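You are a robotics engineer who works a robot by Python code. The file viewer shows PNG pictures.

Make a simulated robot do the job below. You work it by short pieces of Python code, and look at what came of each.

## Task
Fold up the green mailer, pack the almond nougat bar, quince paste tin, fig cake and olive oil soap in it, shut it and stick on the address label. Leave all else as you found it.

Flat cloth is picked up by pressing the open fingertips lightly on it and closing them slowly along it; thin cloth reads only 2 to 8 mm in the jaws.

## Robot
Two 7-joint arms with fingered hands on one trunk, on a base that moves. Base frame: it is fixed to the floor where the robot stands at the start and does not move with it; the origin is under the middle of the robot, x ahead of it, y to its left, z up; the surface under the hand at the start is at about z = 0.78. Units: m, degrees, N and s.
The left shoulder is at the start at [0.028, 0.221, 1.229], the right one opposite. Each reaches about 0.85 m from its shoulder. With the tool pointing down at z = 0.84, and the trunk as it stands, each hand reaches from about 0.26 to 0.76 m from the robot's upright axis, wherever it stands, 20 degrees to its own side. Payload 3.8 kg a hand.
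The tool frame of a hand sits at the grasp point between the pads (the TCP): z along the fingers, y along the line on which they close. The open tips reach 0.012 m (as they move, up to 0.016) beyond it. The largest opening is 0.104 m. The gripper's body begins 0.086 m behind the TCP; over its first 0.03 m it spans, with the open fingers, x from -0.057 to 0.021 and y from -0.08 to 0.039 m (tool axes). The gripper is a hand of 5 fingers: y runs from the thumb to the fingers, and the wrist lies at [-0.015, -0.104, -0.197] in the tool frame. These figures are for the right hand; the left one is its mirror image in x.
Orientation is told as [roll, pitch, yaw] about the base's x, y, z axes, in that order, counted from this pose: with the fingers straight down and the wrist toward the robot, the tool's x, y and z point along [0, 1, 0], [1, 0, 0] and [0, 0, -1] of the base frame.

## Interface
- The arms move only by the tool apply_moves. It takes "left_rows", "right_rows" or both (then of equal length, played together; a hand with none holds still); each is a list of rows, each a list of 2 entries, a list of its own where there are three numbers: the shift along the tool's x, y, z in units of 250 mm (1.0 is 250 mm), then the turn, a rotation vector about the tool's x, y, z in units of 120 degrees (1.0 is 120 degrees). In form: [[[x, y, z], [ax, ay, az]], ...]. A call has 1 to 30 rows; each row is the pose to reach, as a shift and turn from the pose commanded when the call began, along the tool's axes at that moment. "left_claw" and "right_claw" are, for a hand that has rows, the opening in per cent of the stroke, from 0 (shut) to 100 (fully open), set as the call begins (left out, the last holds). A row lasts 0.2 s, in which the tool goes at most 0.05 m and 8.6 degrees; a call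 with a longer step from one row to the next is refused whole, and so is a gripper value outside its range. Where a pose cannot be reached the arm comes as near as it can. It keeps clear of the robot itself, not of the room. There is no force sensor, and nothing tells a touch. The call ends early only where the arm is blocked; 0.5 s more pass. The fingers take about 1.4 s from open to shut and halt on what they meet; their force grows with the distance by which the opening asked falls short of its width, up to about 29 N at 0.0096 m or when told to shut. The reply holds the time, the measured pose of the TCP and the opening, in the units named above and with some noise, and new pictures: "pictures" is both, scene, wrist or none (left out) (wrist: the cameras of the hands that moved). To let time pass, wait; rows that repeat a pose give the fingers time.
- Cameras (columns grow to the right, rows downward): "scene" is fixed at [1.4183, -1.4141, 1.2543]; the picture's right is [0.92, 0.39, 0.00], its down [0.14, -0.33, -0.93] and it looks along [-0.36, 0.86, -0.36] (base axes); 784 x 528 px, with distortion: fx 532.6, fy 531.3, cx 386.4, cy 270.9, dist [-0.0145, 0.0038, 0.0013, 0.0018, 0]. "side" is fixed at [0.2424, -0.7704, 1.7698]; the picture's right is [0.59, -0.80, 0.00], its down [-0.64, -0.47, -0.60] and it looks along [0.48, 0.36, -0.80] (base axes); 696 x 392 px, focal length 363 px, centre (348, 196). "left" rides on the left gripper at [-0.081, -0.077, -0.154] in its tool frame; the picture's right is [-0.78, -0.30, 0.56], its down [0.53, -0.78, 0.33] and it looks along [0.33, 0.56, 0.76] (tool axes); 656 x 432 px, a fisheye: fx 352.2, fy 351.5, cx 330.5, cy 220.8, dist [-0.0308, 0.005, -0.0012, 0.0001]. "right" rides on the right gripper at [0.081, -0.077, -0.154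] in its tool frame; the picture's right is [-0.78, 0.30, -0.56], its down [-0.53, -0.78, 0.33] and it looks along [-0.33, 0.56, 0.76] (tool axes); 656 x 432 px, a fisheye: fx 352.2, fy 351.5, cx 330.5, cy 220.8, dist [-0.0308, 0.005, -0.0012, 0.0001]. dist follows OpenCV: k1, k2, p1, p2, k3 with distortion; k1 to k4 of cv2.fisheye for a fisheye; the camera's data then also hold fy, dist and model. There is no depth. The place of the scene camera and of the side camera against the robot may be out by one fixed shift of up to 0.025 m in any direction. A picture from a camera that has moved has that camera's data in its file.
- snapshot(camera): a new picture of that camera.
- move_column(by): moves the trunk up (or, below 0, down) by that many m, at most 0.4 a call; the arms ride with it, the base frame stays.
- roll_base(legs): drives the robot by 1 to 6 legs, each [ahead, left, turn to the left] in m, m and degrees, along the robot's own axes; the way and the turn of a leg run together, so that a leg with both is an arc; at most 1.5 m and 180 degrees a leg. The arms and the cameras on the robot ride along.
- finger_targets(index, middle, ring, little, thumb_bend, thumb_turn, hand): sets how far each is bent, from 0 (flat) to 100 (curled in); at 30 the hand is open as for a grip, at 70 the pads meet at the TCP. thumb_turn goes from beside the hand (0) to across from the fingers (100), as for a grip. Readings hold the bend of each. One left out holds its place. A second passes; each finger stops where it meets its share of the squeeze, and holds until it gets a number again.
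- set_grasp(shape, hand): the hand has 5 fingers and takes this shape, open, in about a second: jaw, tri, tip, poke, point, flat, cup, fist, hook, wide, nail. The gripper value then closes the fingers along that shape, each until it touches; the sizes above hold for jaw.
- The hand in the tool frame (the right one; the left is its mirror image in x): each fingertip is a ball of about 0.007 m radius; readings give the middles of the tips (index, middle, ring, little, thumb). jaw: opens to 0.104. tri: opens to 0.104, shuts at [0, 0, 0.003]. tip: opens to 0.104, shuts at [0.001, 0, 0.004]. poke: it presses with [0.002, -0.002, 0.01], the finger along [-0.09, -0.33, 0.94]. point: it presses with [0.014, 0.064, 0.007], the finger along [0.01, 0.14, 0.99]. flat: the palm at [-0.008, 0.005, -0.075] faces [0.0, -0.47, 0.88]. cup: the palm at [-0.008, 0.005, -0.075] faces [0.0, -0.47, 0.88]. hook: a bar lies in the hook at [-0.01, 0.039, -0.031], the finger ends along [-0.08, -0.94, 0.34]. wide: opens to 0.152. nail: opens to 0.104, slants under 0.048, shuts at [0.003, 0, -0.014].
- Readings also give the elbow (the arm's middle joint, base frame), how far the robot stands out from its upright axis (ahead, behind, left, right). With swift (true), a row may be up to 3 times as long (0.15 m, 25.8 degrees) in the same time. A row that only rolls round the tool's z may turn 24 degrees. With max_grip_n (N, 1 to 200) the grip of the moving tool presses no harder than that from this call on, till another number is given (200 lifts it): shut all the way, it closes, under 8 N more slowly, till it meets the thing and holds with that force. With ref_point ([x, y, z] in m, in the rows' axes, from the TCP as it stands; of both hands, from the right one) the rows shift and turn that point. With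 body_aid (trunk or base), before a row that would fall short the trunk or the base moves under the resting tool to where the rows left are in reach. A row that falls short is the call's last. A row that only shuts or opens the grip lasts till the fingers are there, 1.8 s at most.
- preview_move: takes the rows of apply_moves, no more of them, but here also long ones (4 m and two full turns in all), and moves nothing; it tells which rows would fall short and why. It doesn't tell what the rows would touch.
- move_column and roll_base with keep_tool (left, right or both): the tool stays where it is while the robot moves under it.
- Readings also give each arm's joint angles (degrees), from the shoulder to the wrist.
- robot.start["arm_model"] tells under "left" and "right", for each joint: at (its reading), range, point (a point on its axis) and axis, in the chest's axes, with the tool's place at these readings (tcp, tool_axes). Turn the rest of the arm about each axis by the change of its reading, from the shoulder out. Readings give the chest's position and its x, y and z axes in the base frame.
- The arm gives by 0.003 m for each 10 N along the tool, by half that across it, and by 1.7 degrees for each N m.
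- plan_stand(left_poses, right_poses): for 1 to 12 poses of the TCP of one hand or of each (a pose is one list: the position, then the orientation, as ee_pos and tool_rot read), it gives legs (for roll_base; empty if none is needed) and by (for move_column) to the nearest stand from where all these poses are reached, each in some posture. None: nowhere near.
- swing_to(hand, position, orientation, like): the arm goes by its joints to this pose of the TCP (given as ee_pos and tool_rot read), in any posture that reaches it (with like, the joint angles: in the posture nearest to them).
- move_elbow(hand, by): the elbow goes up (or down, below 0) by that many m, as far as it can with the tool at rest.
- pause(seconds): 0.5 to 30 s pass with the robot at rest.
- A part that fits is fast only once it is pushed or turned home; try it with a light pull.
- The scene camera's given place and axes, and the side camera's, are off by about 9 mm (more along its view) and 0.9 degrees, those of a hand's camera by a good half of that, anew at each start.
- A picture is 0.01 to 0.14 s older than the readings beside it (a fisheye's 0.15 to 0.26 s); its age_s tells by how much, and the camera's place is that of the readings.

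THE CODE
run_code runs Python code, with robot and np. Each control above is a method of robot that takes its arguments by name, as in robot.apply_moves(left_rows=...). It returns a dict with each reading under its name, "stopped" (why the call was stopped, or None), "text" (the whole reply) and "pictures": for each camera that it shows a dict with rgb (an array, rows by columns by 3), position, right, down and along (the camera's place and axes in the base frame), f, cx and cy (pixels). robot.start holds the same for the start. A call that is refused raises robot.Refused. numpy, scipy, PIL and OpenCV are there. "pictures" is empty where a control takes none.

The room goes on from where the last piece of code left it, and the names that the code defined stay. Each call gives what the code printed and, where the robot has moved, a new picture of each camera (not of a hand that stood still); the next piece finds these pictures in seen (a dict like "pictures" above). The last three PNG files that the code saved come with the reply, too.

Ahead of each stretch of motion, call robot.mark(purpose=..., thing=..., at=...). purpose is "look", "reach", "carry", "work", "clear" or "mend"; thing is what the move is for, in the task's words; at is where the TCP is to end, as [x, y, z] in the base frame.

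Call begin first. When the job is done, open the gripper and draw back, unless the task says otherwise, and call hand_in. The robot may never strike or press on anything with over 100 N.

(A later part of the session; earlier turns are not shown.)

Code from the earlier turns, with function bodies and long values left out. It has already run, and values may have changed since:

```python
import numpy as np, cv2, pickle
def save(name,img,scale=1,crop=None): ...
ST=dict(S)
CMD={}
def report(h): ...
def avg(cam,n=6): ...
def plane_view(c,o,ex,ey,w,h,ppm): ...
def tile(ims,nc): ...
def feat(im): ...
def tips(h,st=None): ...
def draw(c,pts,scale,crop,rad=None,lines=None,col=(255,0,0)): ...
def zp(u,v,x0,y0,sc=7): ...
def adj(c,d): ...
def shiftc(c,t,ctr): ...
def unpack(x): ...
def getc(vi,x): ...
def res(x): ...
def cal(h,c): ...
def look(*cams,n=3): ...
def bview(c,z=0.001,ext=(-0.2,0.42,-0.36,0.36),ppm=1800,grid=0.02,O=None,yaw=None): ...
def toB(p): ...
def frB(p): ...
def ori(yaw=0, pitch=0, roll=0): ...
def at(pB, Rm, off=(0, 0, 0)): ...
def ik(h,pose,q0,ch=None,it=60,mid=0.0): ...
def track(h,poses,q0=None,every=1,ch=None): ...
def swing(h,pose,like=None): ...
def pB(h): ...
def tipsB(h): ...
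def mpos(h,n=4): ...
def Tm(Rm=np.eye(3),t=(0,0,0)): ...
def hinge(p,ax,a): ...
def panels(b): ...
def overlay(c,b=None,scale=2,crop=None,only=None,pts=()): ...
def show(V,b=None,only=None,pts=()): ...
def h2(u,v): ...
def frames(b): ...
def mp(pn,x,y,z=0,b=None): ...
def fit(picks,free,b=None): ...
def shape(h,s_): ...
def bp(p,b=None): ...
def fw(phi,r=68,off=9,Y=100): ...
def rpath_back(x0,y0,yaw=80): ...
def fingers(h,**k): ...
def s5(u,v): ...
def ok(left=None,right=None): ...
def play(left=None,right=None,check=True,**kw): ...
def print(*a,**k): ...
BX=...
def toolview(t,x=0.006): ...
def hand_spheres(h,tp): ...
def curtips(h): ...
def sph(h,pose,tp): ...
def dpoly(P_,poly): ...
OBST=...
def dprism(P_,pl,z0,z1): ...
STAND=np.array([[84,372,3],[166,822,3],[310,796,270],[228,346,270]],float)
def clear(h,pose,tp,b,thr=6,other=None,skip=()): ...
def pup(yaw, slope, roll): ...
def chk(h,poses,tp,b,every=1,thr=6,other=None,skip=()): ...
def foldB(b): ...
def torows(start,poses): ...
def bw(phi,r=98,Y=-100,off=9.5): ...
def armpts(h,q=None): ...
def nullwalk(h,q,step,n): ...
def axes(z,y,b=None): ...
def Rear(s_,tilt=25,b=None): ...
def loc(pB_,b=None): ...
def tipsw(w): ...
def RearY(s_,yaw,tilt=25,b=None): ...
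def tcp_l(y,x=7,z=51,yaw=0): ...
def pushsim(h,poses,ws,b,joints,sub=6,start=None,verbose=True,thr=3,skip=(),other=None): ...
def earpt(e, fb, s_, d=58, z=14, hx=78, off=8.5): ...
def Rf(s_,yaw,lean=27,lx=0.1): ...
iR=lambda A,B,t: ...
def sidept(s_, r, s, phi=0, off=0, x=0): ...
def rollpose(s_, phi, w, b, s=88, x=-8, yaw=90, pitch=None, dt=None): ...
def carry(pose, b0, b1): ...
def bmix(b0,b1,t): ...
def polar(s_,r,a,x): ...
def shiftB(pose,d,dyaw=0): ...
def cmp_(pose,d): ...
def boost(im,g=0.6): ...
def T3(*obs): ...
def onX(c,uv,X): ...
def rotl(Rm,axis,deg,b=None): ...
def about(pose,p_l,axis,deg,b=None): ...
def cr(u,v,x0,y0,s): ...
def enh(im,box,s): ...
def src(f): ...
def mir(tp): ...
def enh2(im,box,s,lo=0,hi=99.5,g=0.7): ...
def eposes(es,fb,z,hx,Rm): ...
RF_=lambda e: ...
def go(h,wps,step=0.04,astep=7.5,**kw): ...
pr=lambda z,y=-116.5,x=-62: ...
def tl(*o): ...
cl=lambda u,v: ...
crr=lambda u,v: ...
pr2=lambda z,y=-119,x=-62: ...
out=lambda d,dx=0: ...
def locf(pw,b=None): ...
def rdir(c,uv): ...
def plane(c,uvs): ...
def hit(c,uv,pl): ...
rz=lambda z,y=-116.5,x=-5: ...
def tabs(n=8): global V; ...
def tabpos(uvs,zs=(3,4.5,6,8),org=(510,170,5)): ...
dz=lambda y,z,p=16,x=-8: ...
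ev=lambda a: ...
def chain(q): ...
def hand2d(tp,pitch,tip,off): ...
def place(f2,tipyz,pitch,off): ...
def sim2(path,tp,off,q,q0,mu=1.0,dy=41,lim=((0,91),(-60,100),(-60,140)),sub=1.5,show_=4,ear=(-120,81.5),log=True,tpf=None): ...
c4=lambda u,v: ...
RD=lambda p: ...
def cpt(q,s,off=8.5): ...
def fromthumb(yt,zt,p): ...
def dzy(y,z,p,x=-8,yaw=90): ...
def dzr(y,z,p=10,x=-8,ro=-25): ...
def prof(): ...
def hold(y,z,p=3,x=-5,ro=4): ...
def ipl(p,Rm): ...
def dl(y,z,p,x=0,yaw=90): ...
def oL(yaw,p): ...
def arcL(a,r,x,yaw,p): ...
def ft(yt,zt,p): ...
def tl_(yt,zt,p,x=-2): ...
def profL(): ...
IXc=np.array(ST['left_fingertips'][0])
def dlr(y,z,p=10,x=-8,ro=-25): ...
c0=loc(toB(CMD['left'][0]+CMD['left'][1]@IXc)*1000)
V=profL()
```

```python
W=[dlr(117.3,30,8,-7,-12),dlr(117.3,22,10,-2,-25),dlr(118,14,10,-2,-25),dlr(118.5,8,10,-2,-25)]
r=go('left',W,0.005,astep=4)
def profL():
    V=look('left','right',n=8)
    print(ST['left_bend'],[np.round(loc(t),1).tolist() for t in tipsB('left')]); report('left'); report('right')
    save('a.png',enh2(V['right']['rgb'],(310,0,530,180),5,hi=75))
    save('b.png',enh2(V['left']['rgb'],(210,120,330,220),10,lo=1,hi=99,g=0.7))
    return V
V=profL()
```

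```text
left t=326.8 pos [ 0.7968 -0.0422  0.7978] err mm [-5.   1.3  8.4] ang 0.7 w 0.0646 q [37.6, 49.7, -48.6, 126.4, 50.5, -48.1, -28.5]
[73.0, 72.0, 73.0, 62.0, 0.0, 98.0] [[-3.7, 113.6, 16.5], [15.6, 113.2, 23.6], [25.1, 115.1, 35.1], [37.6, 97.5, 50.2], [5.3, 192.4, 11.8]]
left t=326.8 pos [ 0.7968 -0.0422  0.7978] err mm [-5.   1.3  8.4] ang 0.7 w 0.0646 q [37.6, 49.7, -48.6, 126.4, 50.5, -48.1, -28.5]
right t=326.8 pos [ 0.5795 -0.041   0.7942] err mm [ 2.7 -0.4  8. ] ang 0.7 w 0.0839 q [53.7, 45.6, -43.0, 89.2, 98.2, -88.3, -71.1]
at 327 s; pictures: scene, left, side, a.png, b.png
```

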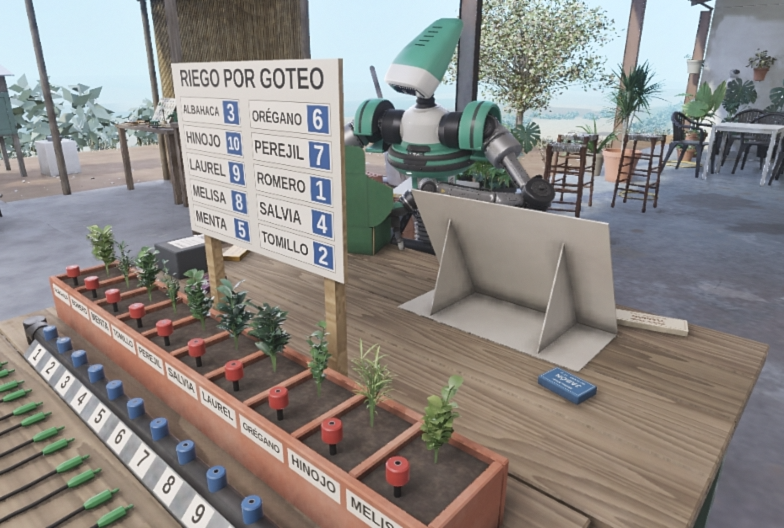

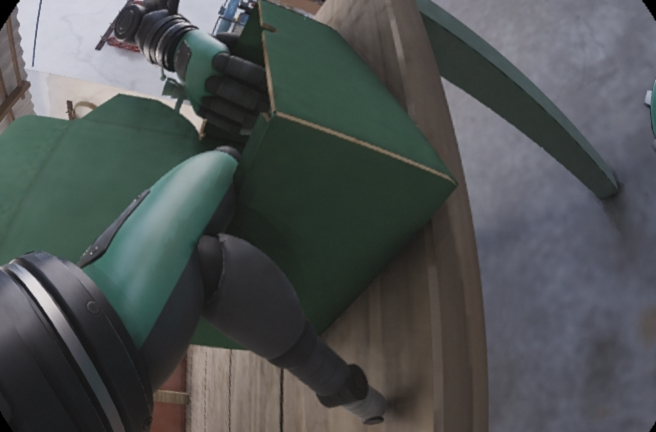

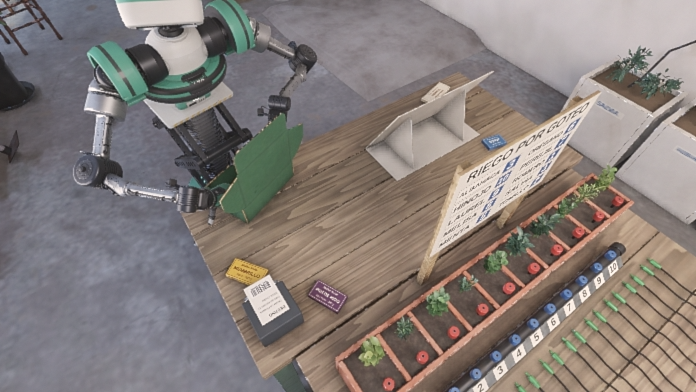

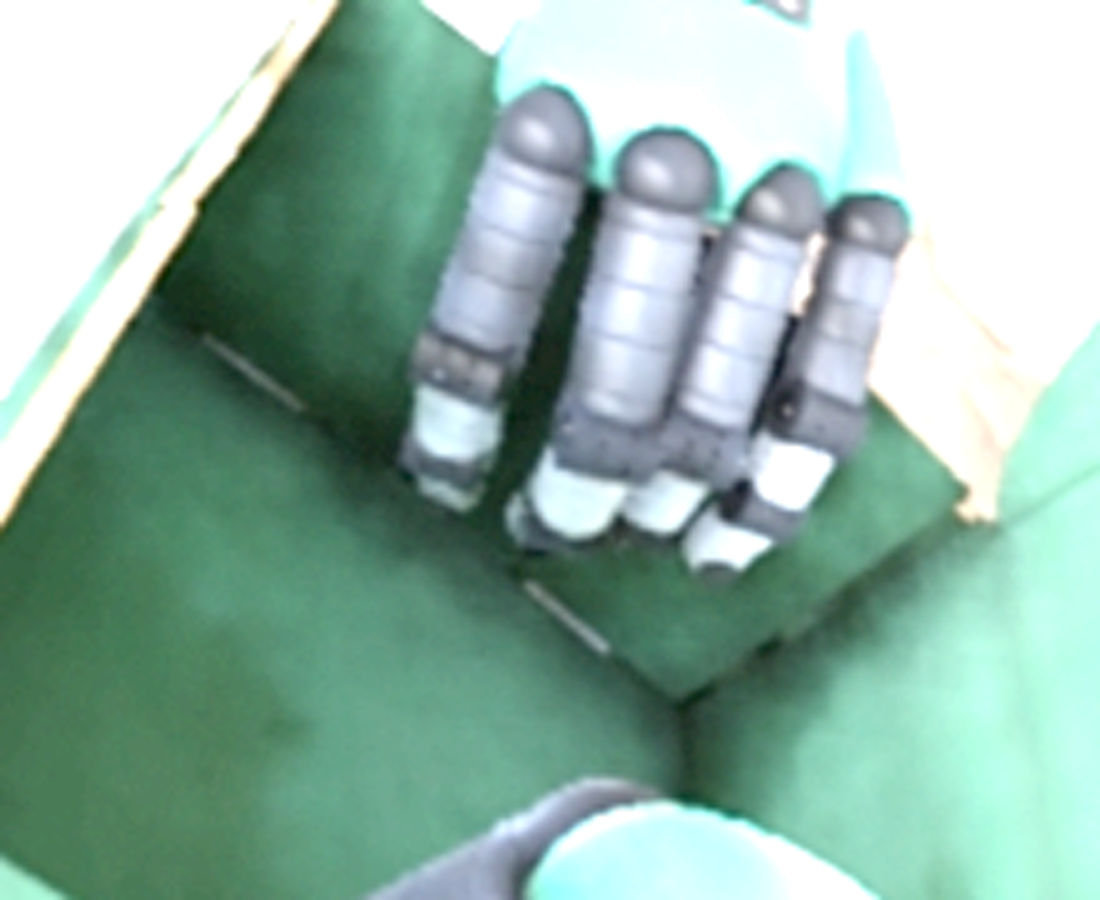

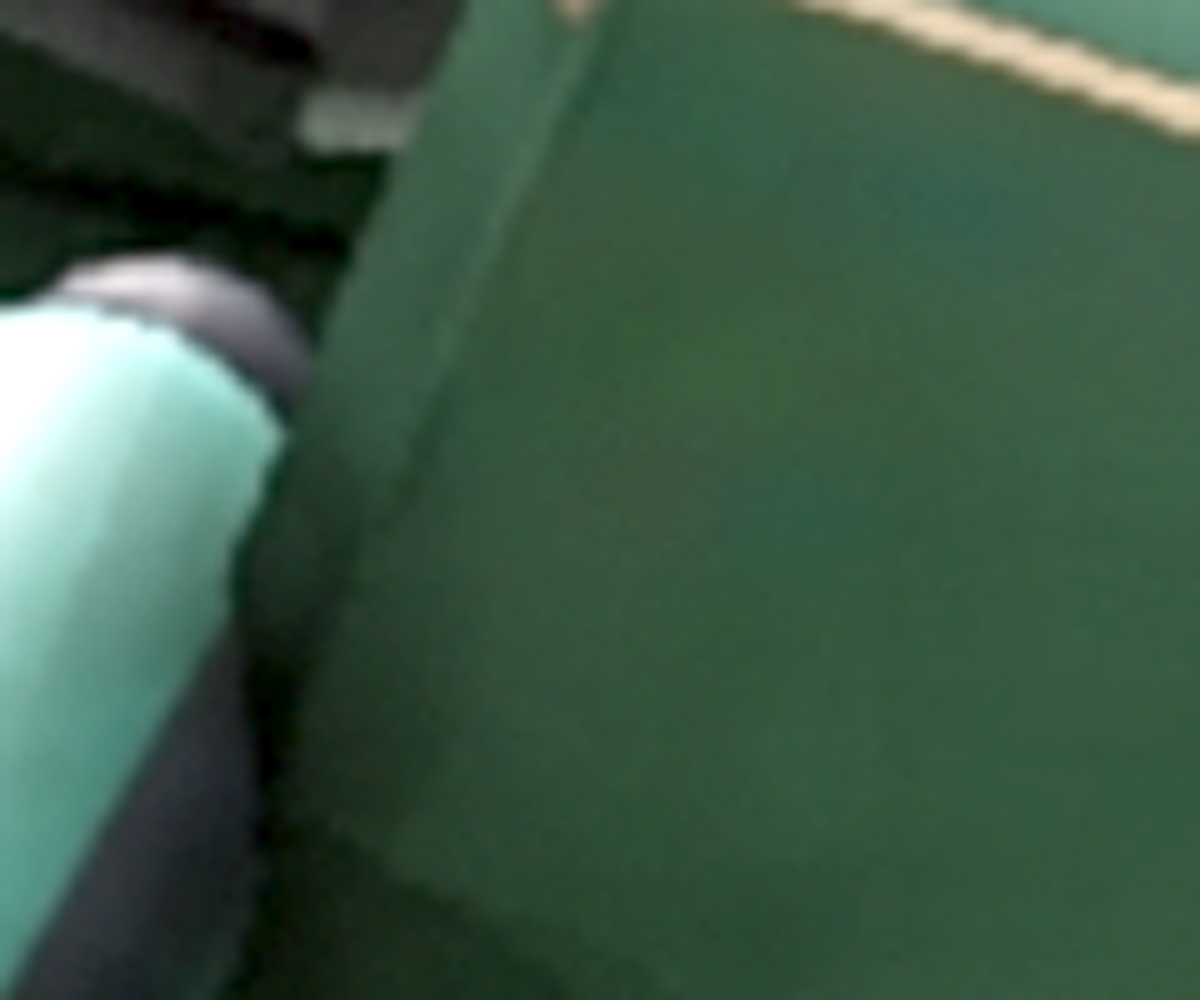

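```python
V=look('left','right',n=16)
save('a.png',enh2(V['right']['rgb'],(335,50,395,100),18,lo=0.5,hi=97,g=0.8))
save('b.png',enh2(V['right']['rgb'],(398,100,458,150),18,lo=0.5,hi=85,g=0.8))
save('c.png',enh2(V['left']['rgb'],(240,90,310,150),16,lo=1,hi=99,g=0.7))
```

```text
at 327 s; pictures: a.png, b.png, c.png
```

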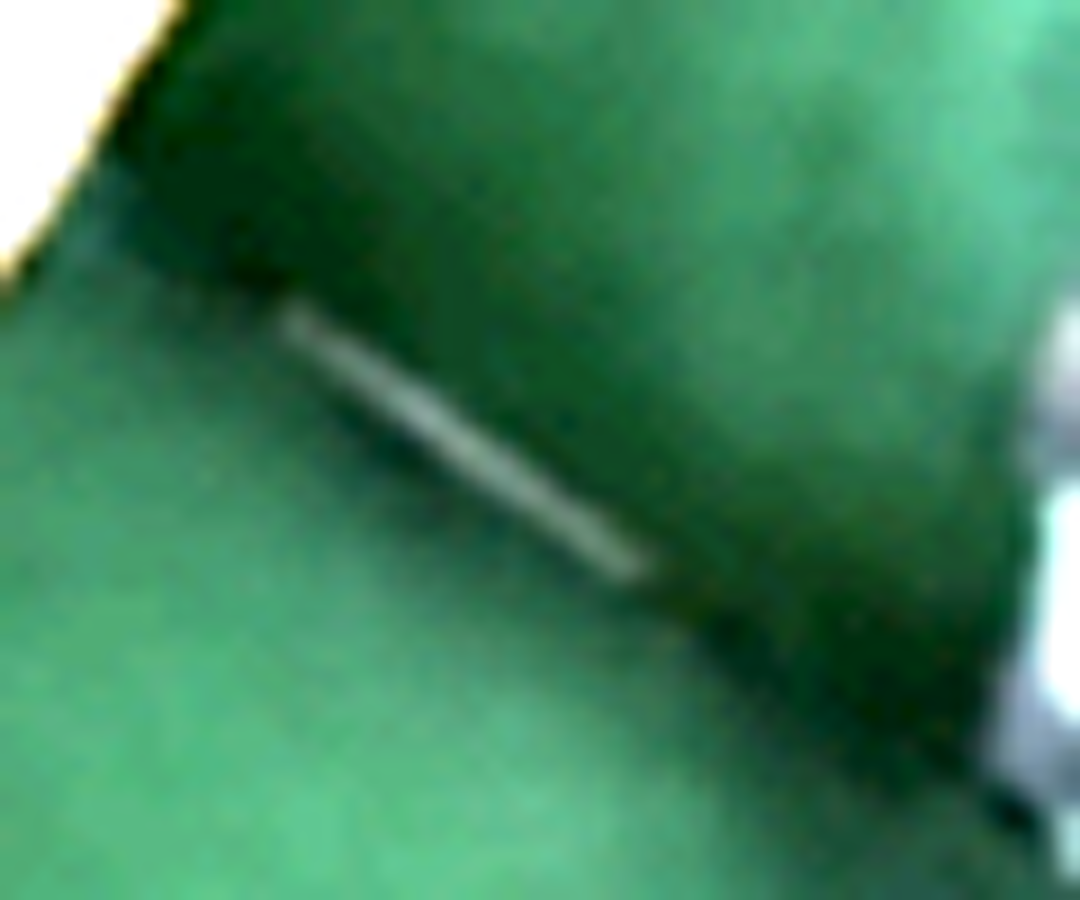

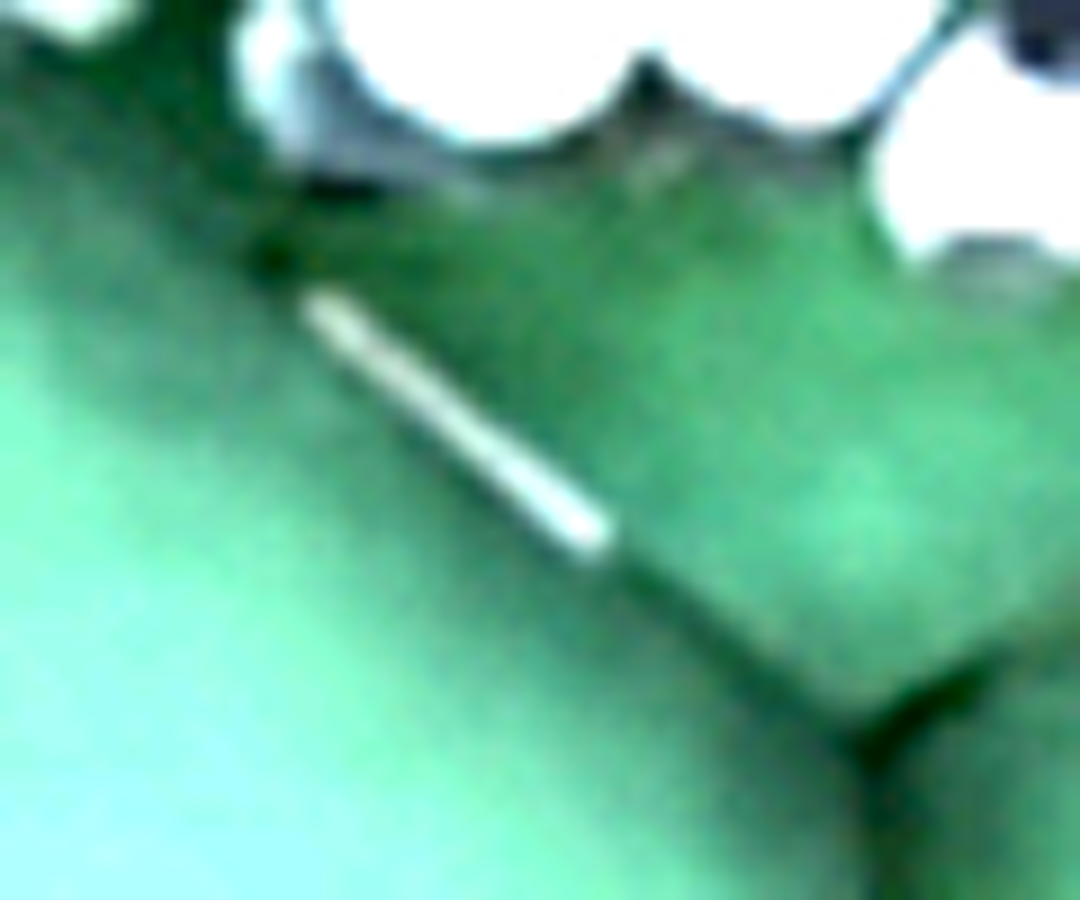

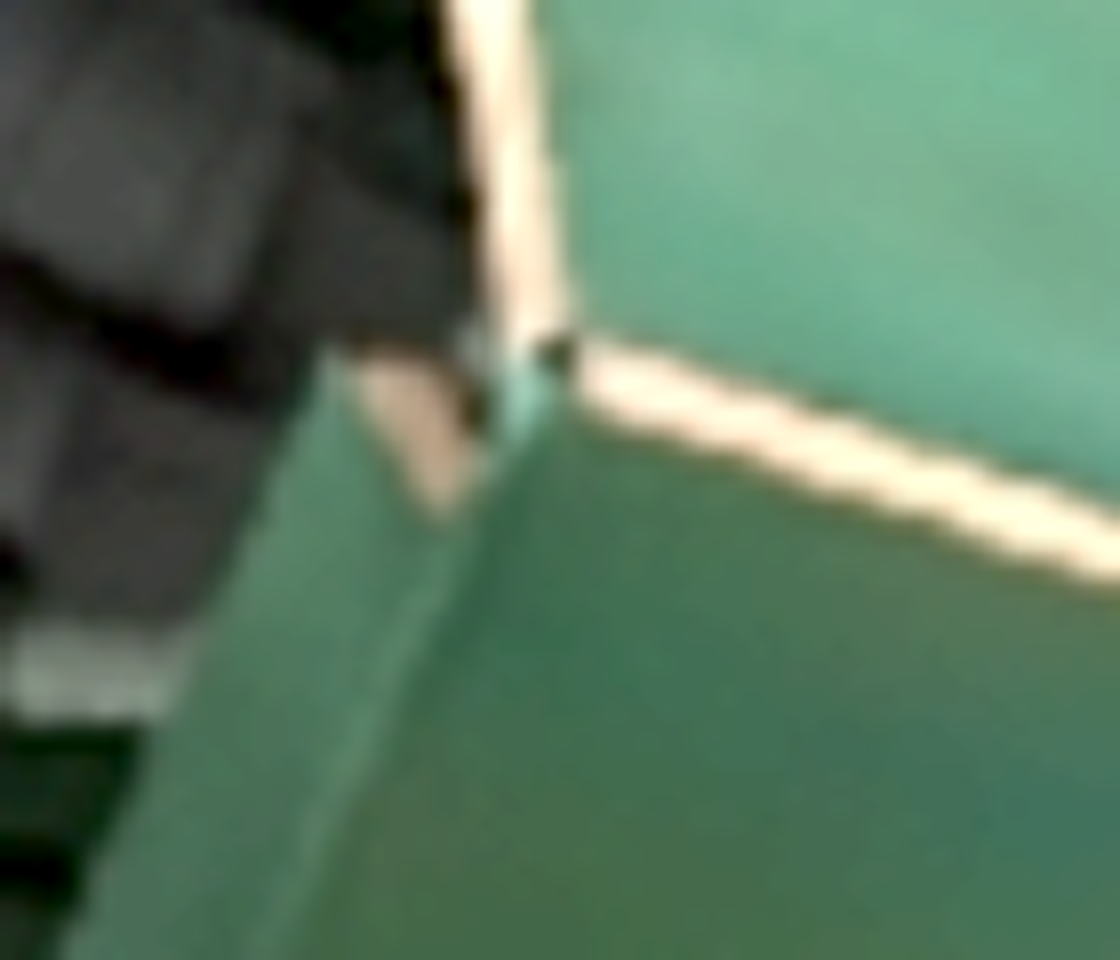

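```python
r=fingers('left',index=79,middle=79,ring=78)
def profL():
    V=look('left','right',n=8)
    print(ST['left_bend'],[np.round(loc(t),1).tolist() for t in tipsB('left')]); report('left'); report('right')
    save('a.png',enh2(V['right']['rgb'],(310,0,530,180),5,hi=75))
    save('b.png',enh2(V['left']['rgb'],(235,85,315,160),13,lo=1,hi=99,g=0.7))
    return V
V=profL()
```

```text
[76.0, 76.0, 76.0, 62.0, 0.0, 98.0] [[-0.0052, -0.0069, -0.0062], [0.0102, -0.0059, -0.0068], [0.0254, -0.0062, -0.0106], [0.0433, 0.0202, -0.0116], [-0.0019, -0.0771, -0.0068]]
[76.0, 76.0, 76.0, 62.0, 0.0, 98.0] [[-2.0, 120.1, 17.5], [11.8, 119.2, 24.5], [24.1, 120.0, 34.1], [38.0, 94.2, 46.6], [6.3, 189.2, 7.9]]
left t=327.9 pos [ 0.7937 -0.0429  0.7942] err mm [-8.1  0.6  4.8] ang 1.1 w 0.0565 q [37.7, 49.4, -49.0, 125.9, 50.9, -47.7, -29.2]
right t=327.9 pos [ 0.5792 -0.041   0.7943] err mm [ 2.4 -0.4  8.1] ang 0.8 w 0.0846 q [53.7, 45.6, -43.0, 89.3, 98.3, -88.3, -71.0]
at 328 s; pictures: scene, left, side, a.png, b.png
```

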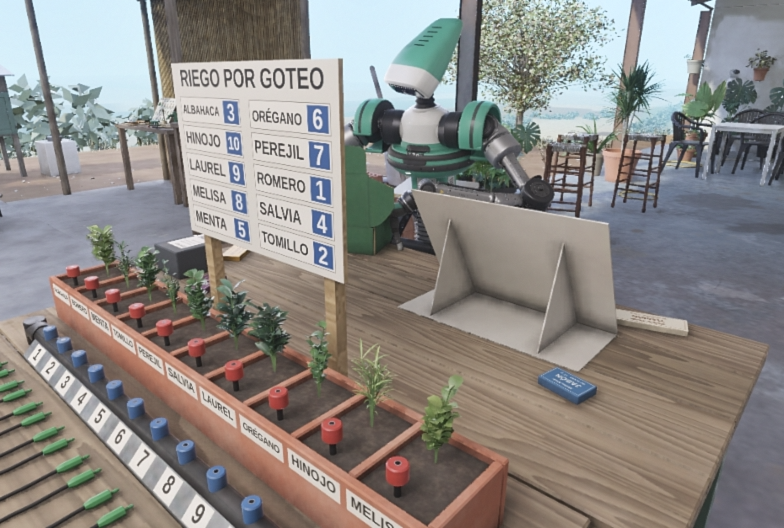

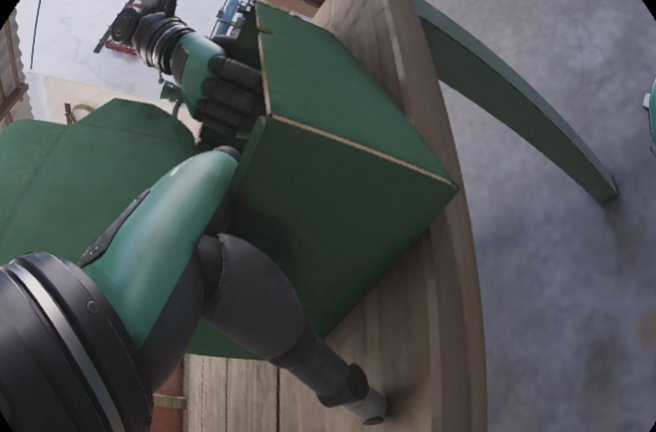

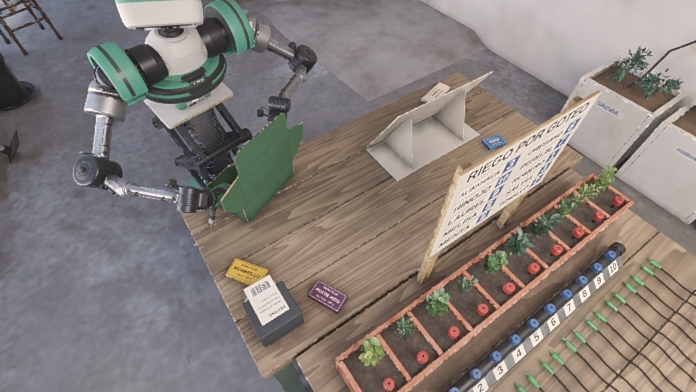

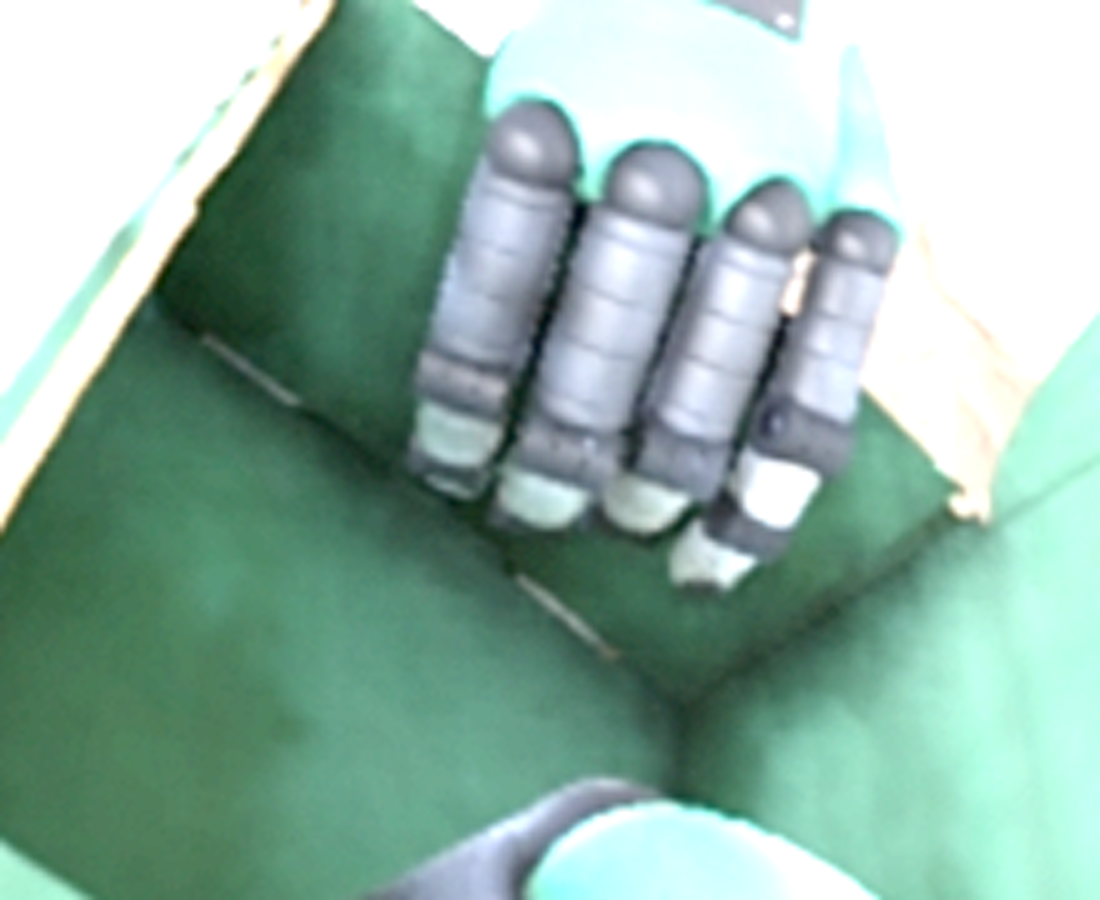

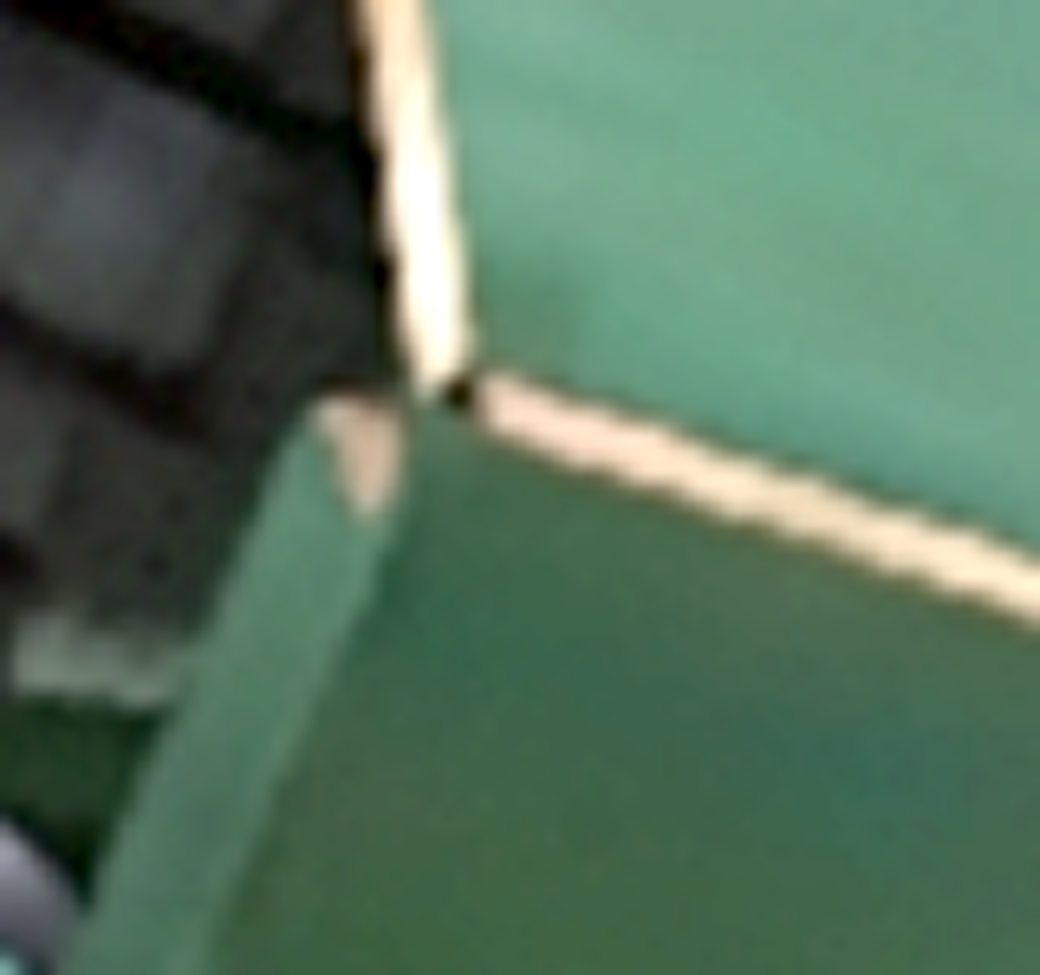

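```python
r=fingers('left',index=67,middle=67,ring=67)
V=profL()
```

```text
[68.0, 67.0, 67.0, 62.0, 2.0, 97.0] [[-0.0081, 0.0091, 0.004], [0.0098, 0.0103, 0.0049], [0.0269, 0.0105, 0.0013], [0.0433, 0.0202, -0.0116], [-0.0017, -0.0751, -0.0055]]
[68.0, 67.0, 67.0, 62.0, 2.0, 97.0] [[-0.5, 105.3, 13.6], [15.9, 104.1, 20.6], [30.0, 104.7, 31.0], [38.7, 97.6, 51.1], [7.0, 190.0, 11.0]]
left t=329.2 pos [ 0.7967 -0.0437  0.7981] err mm [-5.1 -0.2  8.7] ang 0.5 w 0.0699 q [37.2, 49.7, -48.7, 126.7, 49.1, -47.8, -28.1]
right t=329.2 pos [ 0.5795 -0.0409  0.7942] err mm [ 2.7 -0.3  8. ] ang 0.8 w 0.0845 q [53.7, 45.6, -43.0, 89.3, 98.2, -88.3, -71.0]
at 329 s; pictures: scene, left, side, a.png, b.png
```

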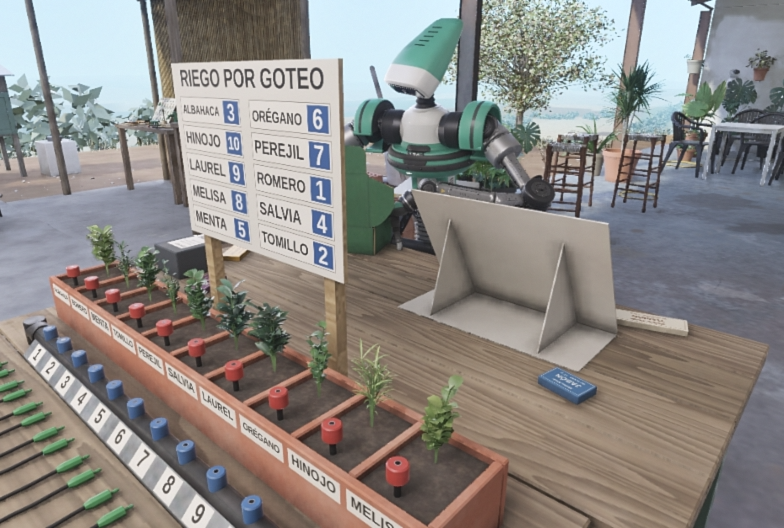

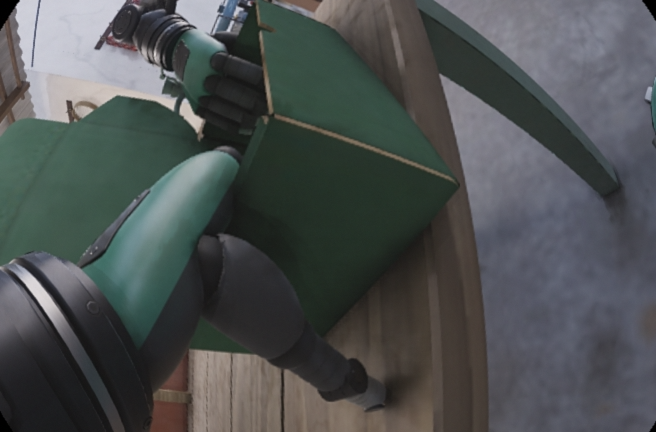

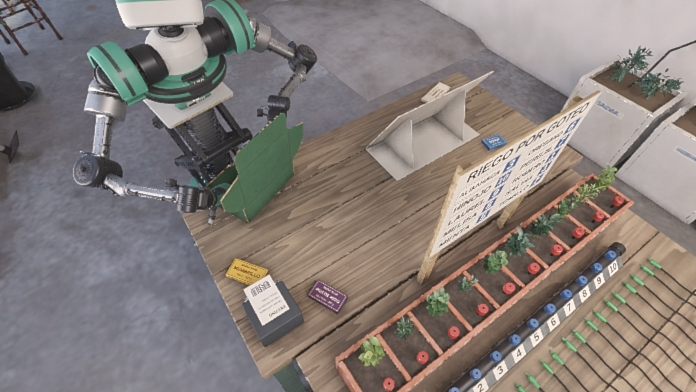

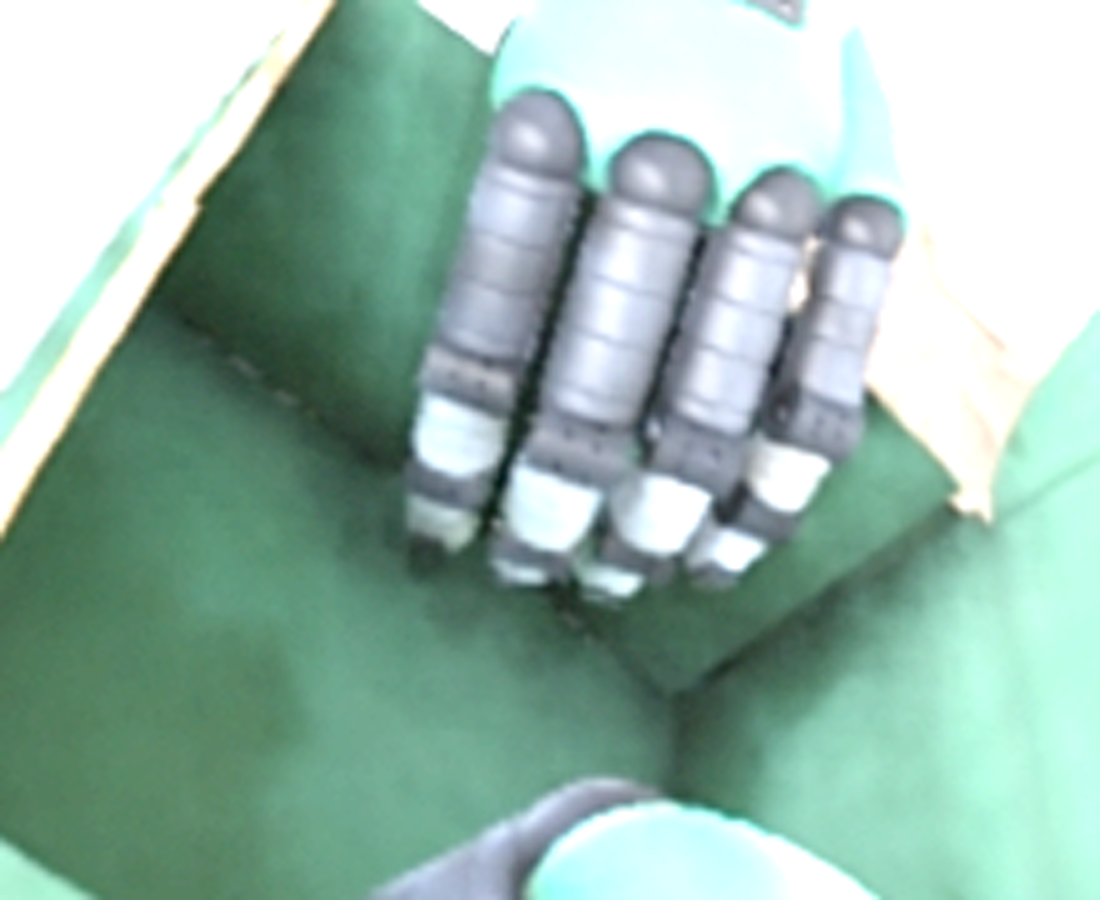

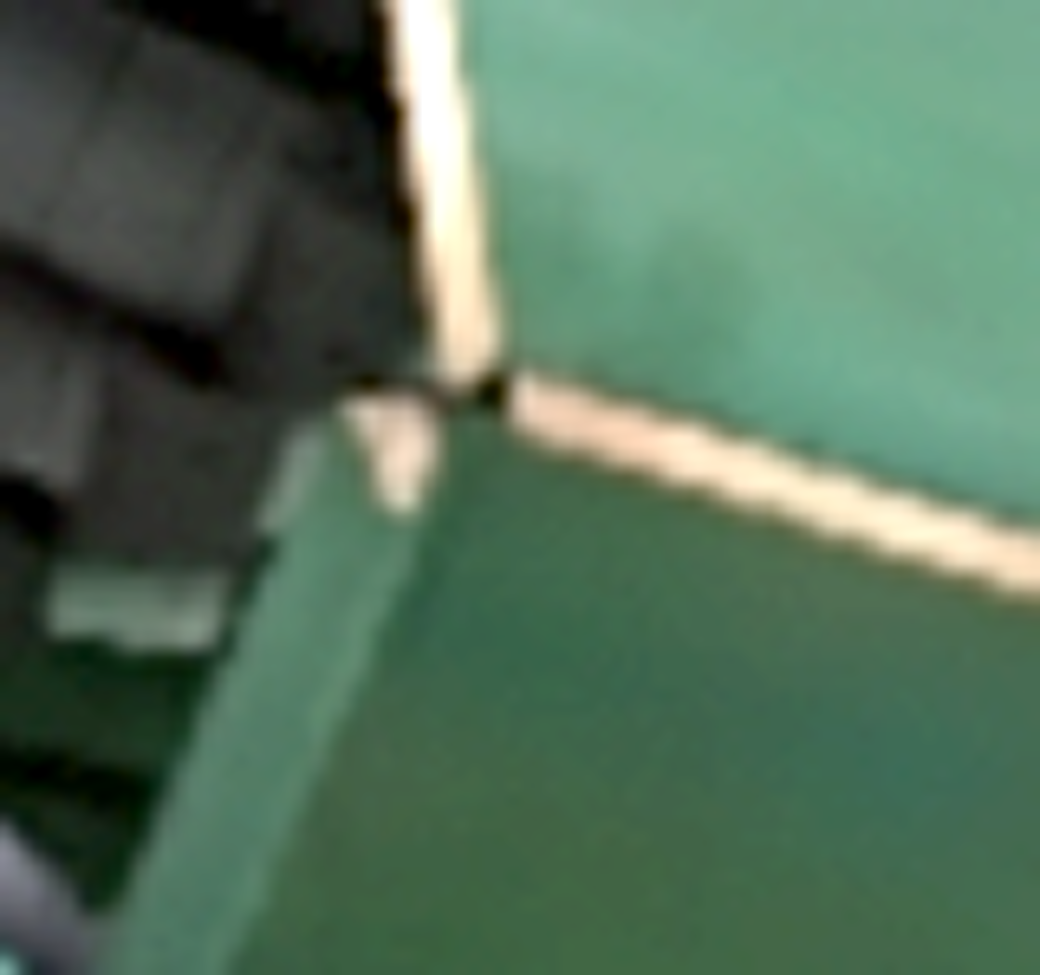

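```python
r=go('left',[dlr(118,5,10,-2,-25)],0.003)
MFL=np.array([0.003,0.010,0.0045])
def holdL(y,z,p=3,x=0,ro=4): 
    return about(at(bp([x,y,z]),oL(90,p),MFL),[x,y,z],[0,1,0],ro)
W=[dlr(114,14,10,-2,-25),dlr(110,24,9,-2,-22),holdL(100,22,4,0,-8),holdL(98,14,3,0,4)]
robot.mark(purpose='clear',thing='green mailer: left inner panel',at=[float(v) for v in W[-1][0]])
r=go('left',W,0.008,astep=6)
print(ST['left_bend'],[np.round(loc(t),1).tolist() for t in tipsB('left')])
V=look('side','left','right',n=8)
save('a.png',overlay(V['side'],dict(BX,iL=180),5,(130,90,370,300)))
save('b.png',overlay(V['left'],dict(BX,iL=180),2))
save('c.png',enh2(V['right']['rgb'],(310,0,530,180),5,hi=75))
```

```text
left t=330.1 pos [ 0.7962 -0.0425  0.797 ] err mm [-5.1  1.  10.6] ang 0.7 w 0.0741 q [37.1, 49.6, -48.7, 126.4, 49.7, -47.2, -28.5]
left t=333.3 pos [ 0.7888 -0.0351  0.7947] err mm [-0.4  0.7 -2.5] ang 0.3 w 0.0752 q [48.7, 38.9, -48.2, 110.1, 74.7, -69.2, -25.8]
[67.0, 68.0, 68.0, 62.0, 2.0, 100.0] [[-9.0, 96.7, 12.7], [7.1, 95.7, 11.0], [24.8, 97.1, 14.5], [40.6, 88.3, 25.5], [6.8, 185.8, 19.5]]
at 333 s; pictures: scene, left, side, a.png, b.png, c.png
```

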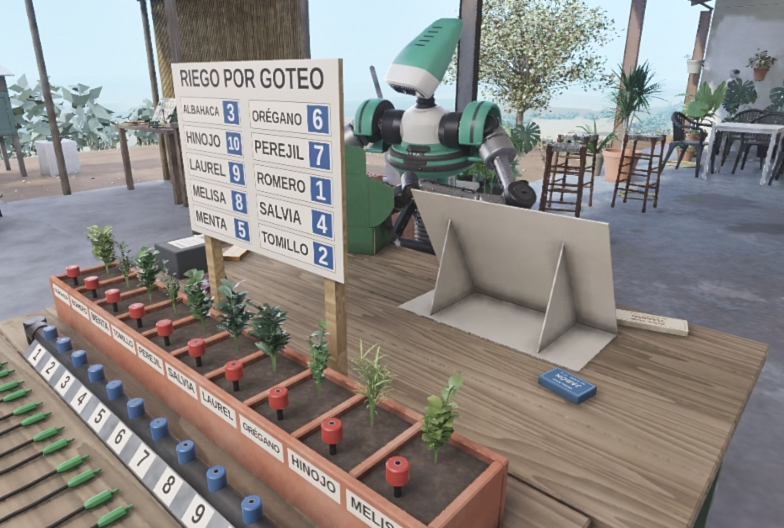

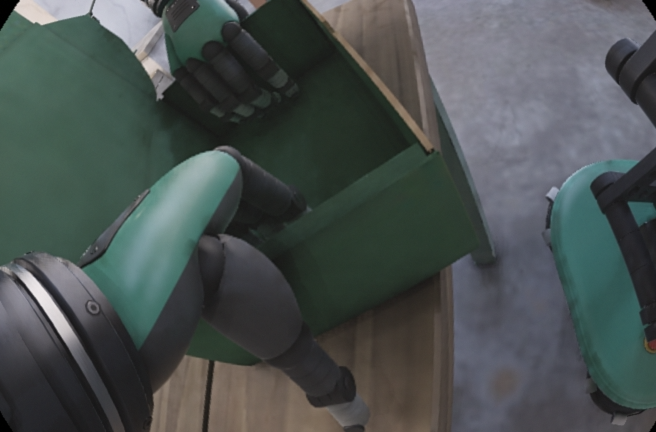

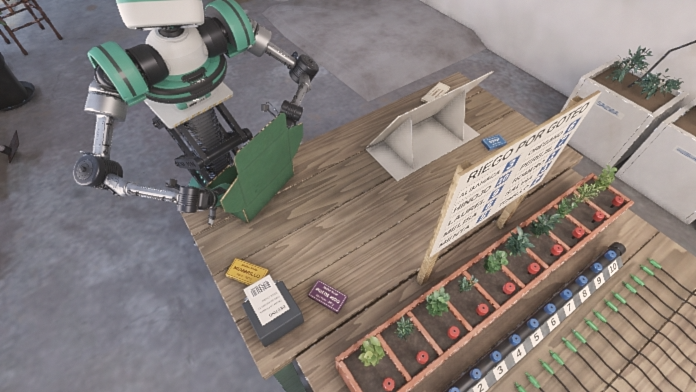

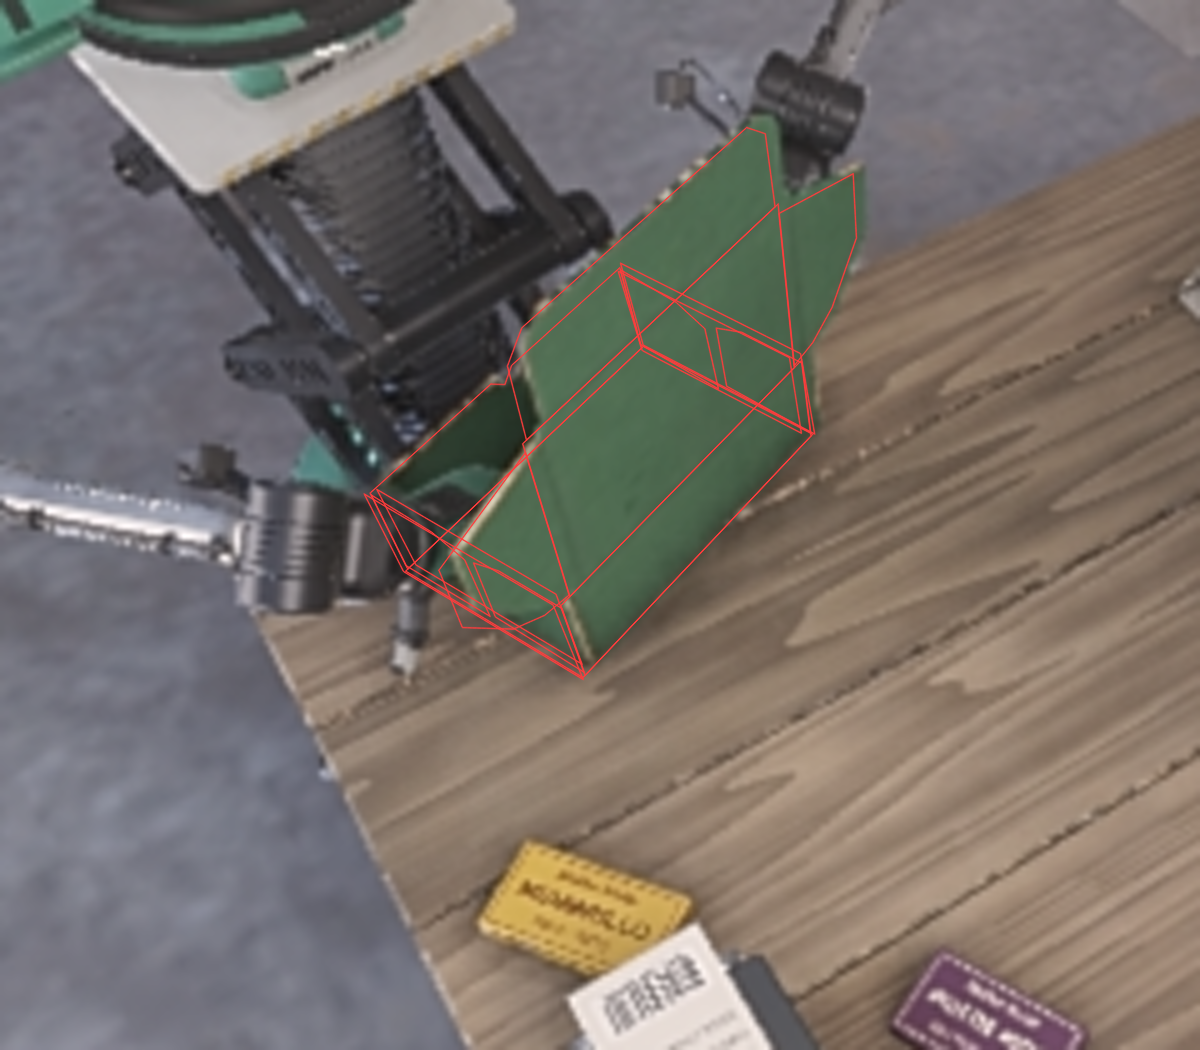

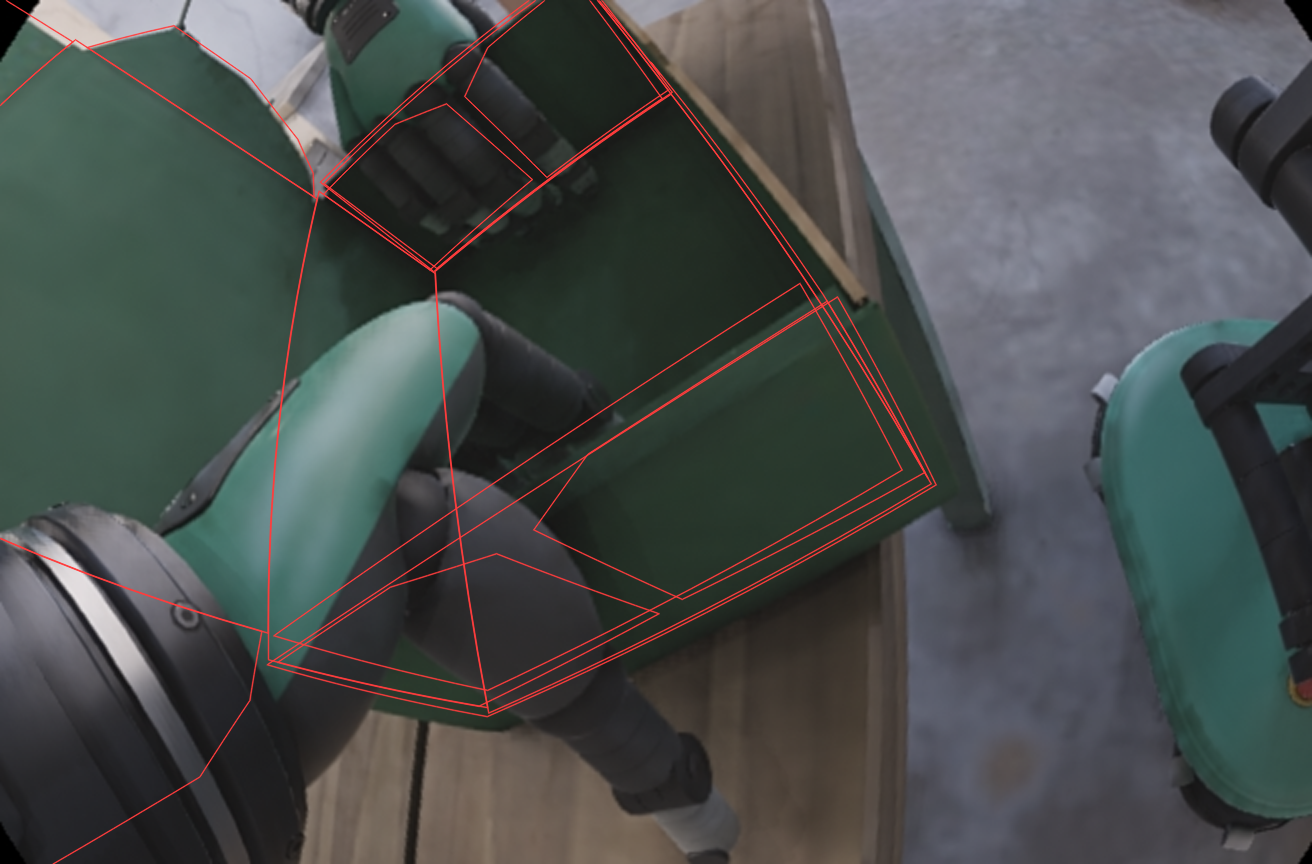

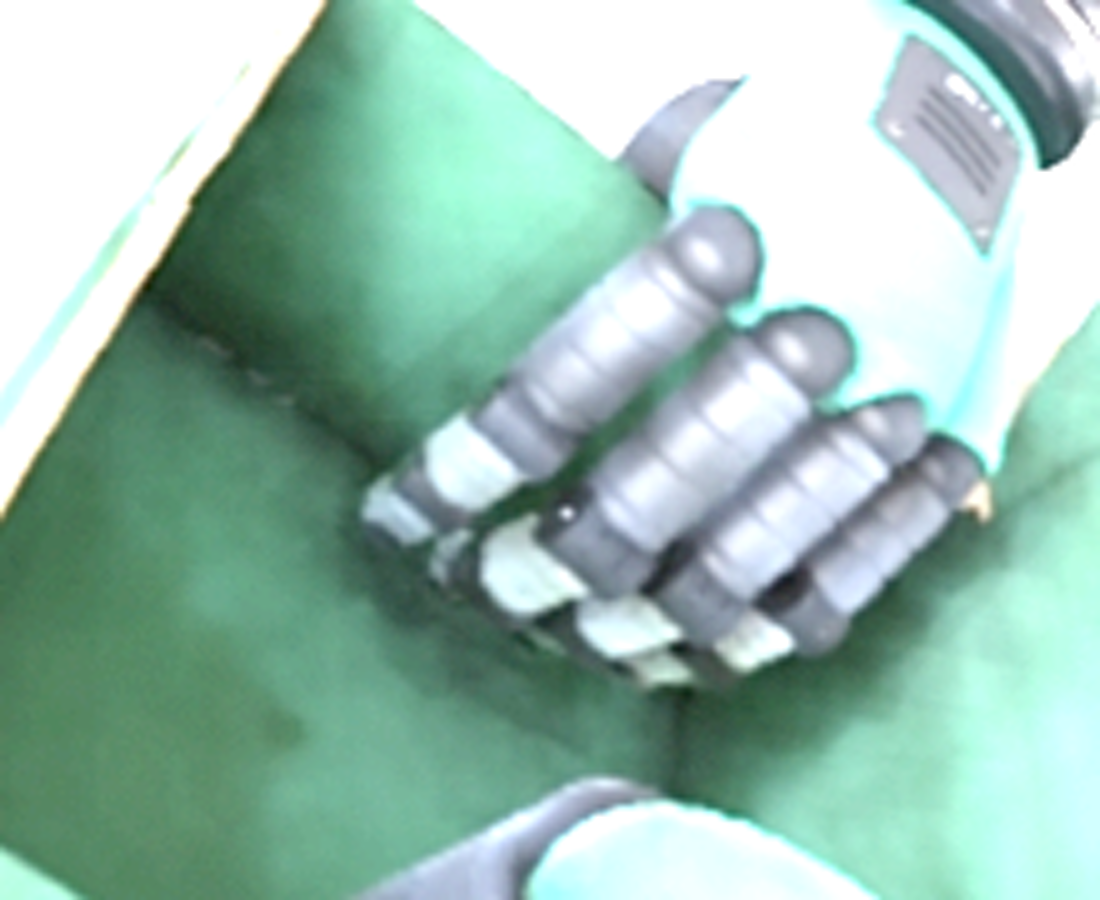

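```python
BX.update(iL=180,sL=90,eFL=90,eBL=90)
L_=V['left']; S_=V['side']; R_=V['right']
def s5b(u,v): return cr(u,v,130,90,5)
picks=[(S_,s5b(592,660),'base',(80,-124)),(S_,s5b(566,598),'sR',(80,-208)),(S_,s5b(821,420),'base',(80,124)),(S_,s5b(455,552),'dR',(284,-186)),(S_,s5b(864,166),'dL',(284,186)),
(L_,h2(955,498),'base',(-80,125)),(L_,h2(505,733),'base',(80,125)),(L_,h2(862,303),'F',(-163,120)),(L_,h2(178,27),'dR',(284,-186))]
b=fit(picks,['x','y','yaw','lid'],dict(BX,y=-62))
V=look('scene','side',n=12)
save('a.png',V['scene']['rgb'],5,(500,280,740,430))
save('b.png',V['side']['rgb'],8,(215,245,360,360))
save('c.png',V['side']['rgb'],7,(400,65,580,185))
print(OBST, STAND)
```

```text
{'x': -65.1, 'y': -68.2, 'yaw': 12.9, 'lid': -1.9} res [-1.4  2.1 -1.9 -0.7 -1.1  0.7 -1.9  1.5 -2.  -0.2  4.5  0.6 -1.9  1.6 -0.4 -0.6 -3.3 -0.2]
{'tin': (array([[ 128., -268.],
       [ 228., -221.],
       [ 252., -271.],
       [ 152., -318.]]), 0, 19), 'disp': (array([[ 252., -225.],
       [ 415., -250.],
       [ 395., -375.],
       [ 232., -345.]]), 0, 75), 'table': (array([[-199., -293.],
       [ 400., -407.],
       [ 640.,  860.],
       [  42.,  975.]]), -40, 1)} [[ 84. 372.   3.]
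 [166. 822.   3.]
 [310. 796. 270.]
 [228. 346. 270.]]
at 333 s; pictures: a.png, b.png, c.png
```

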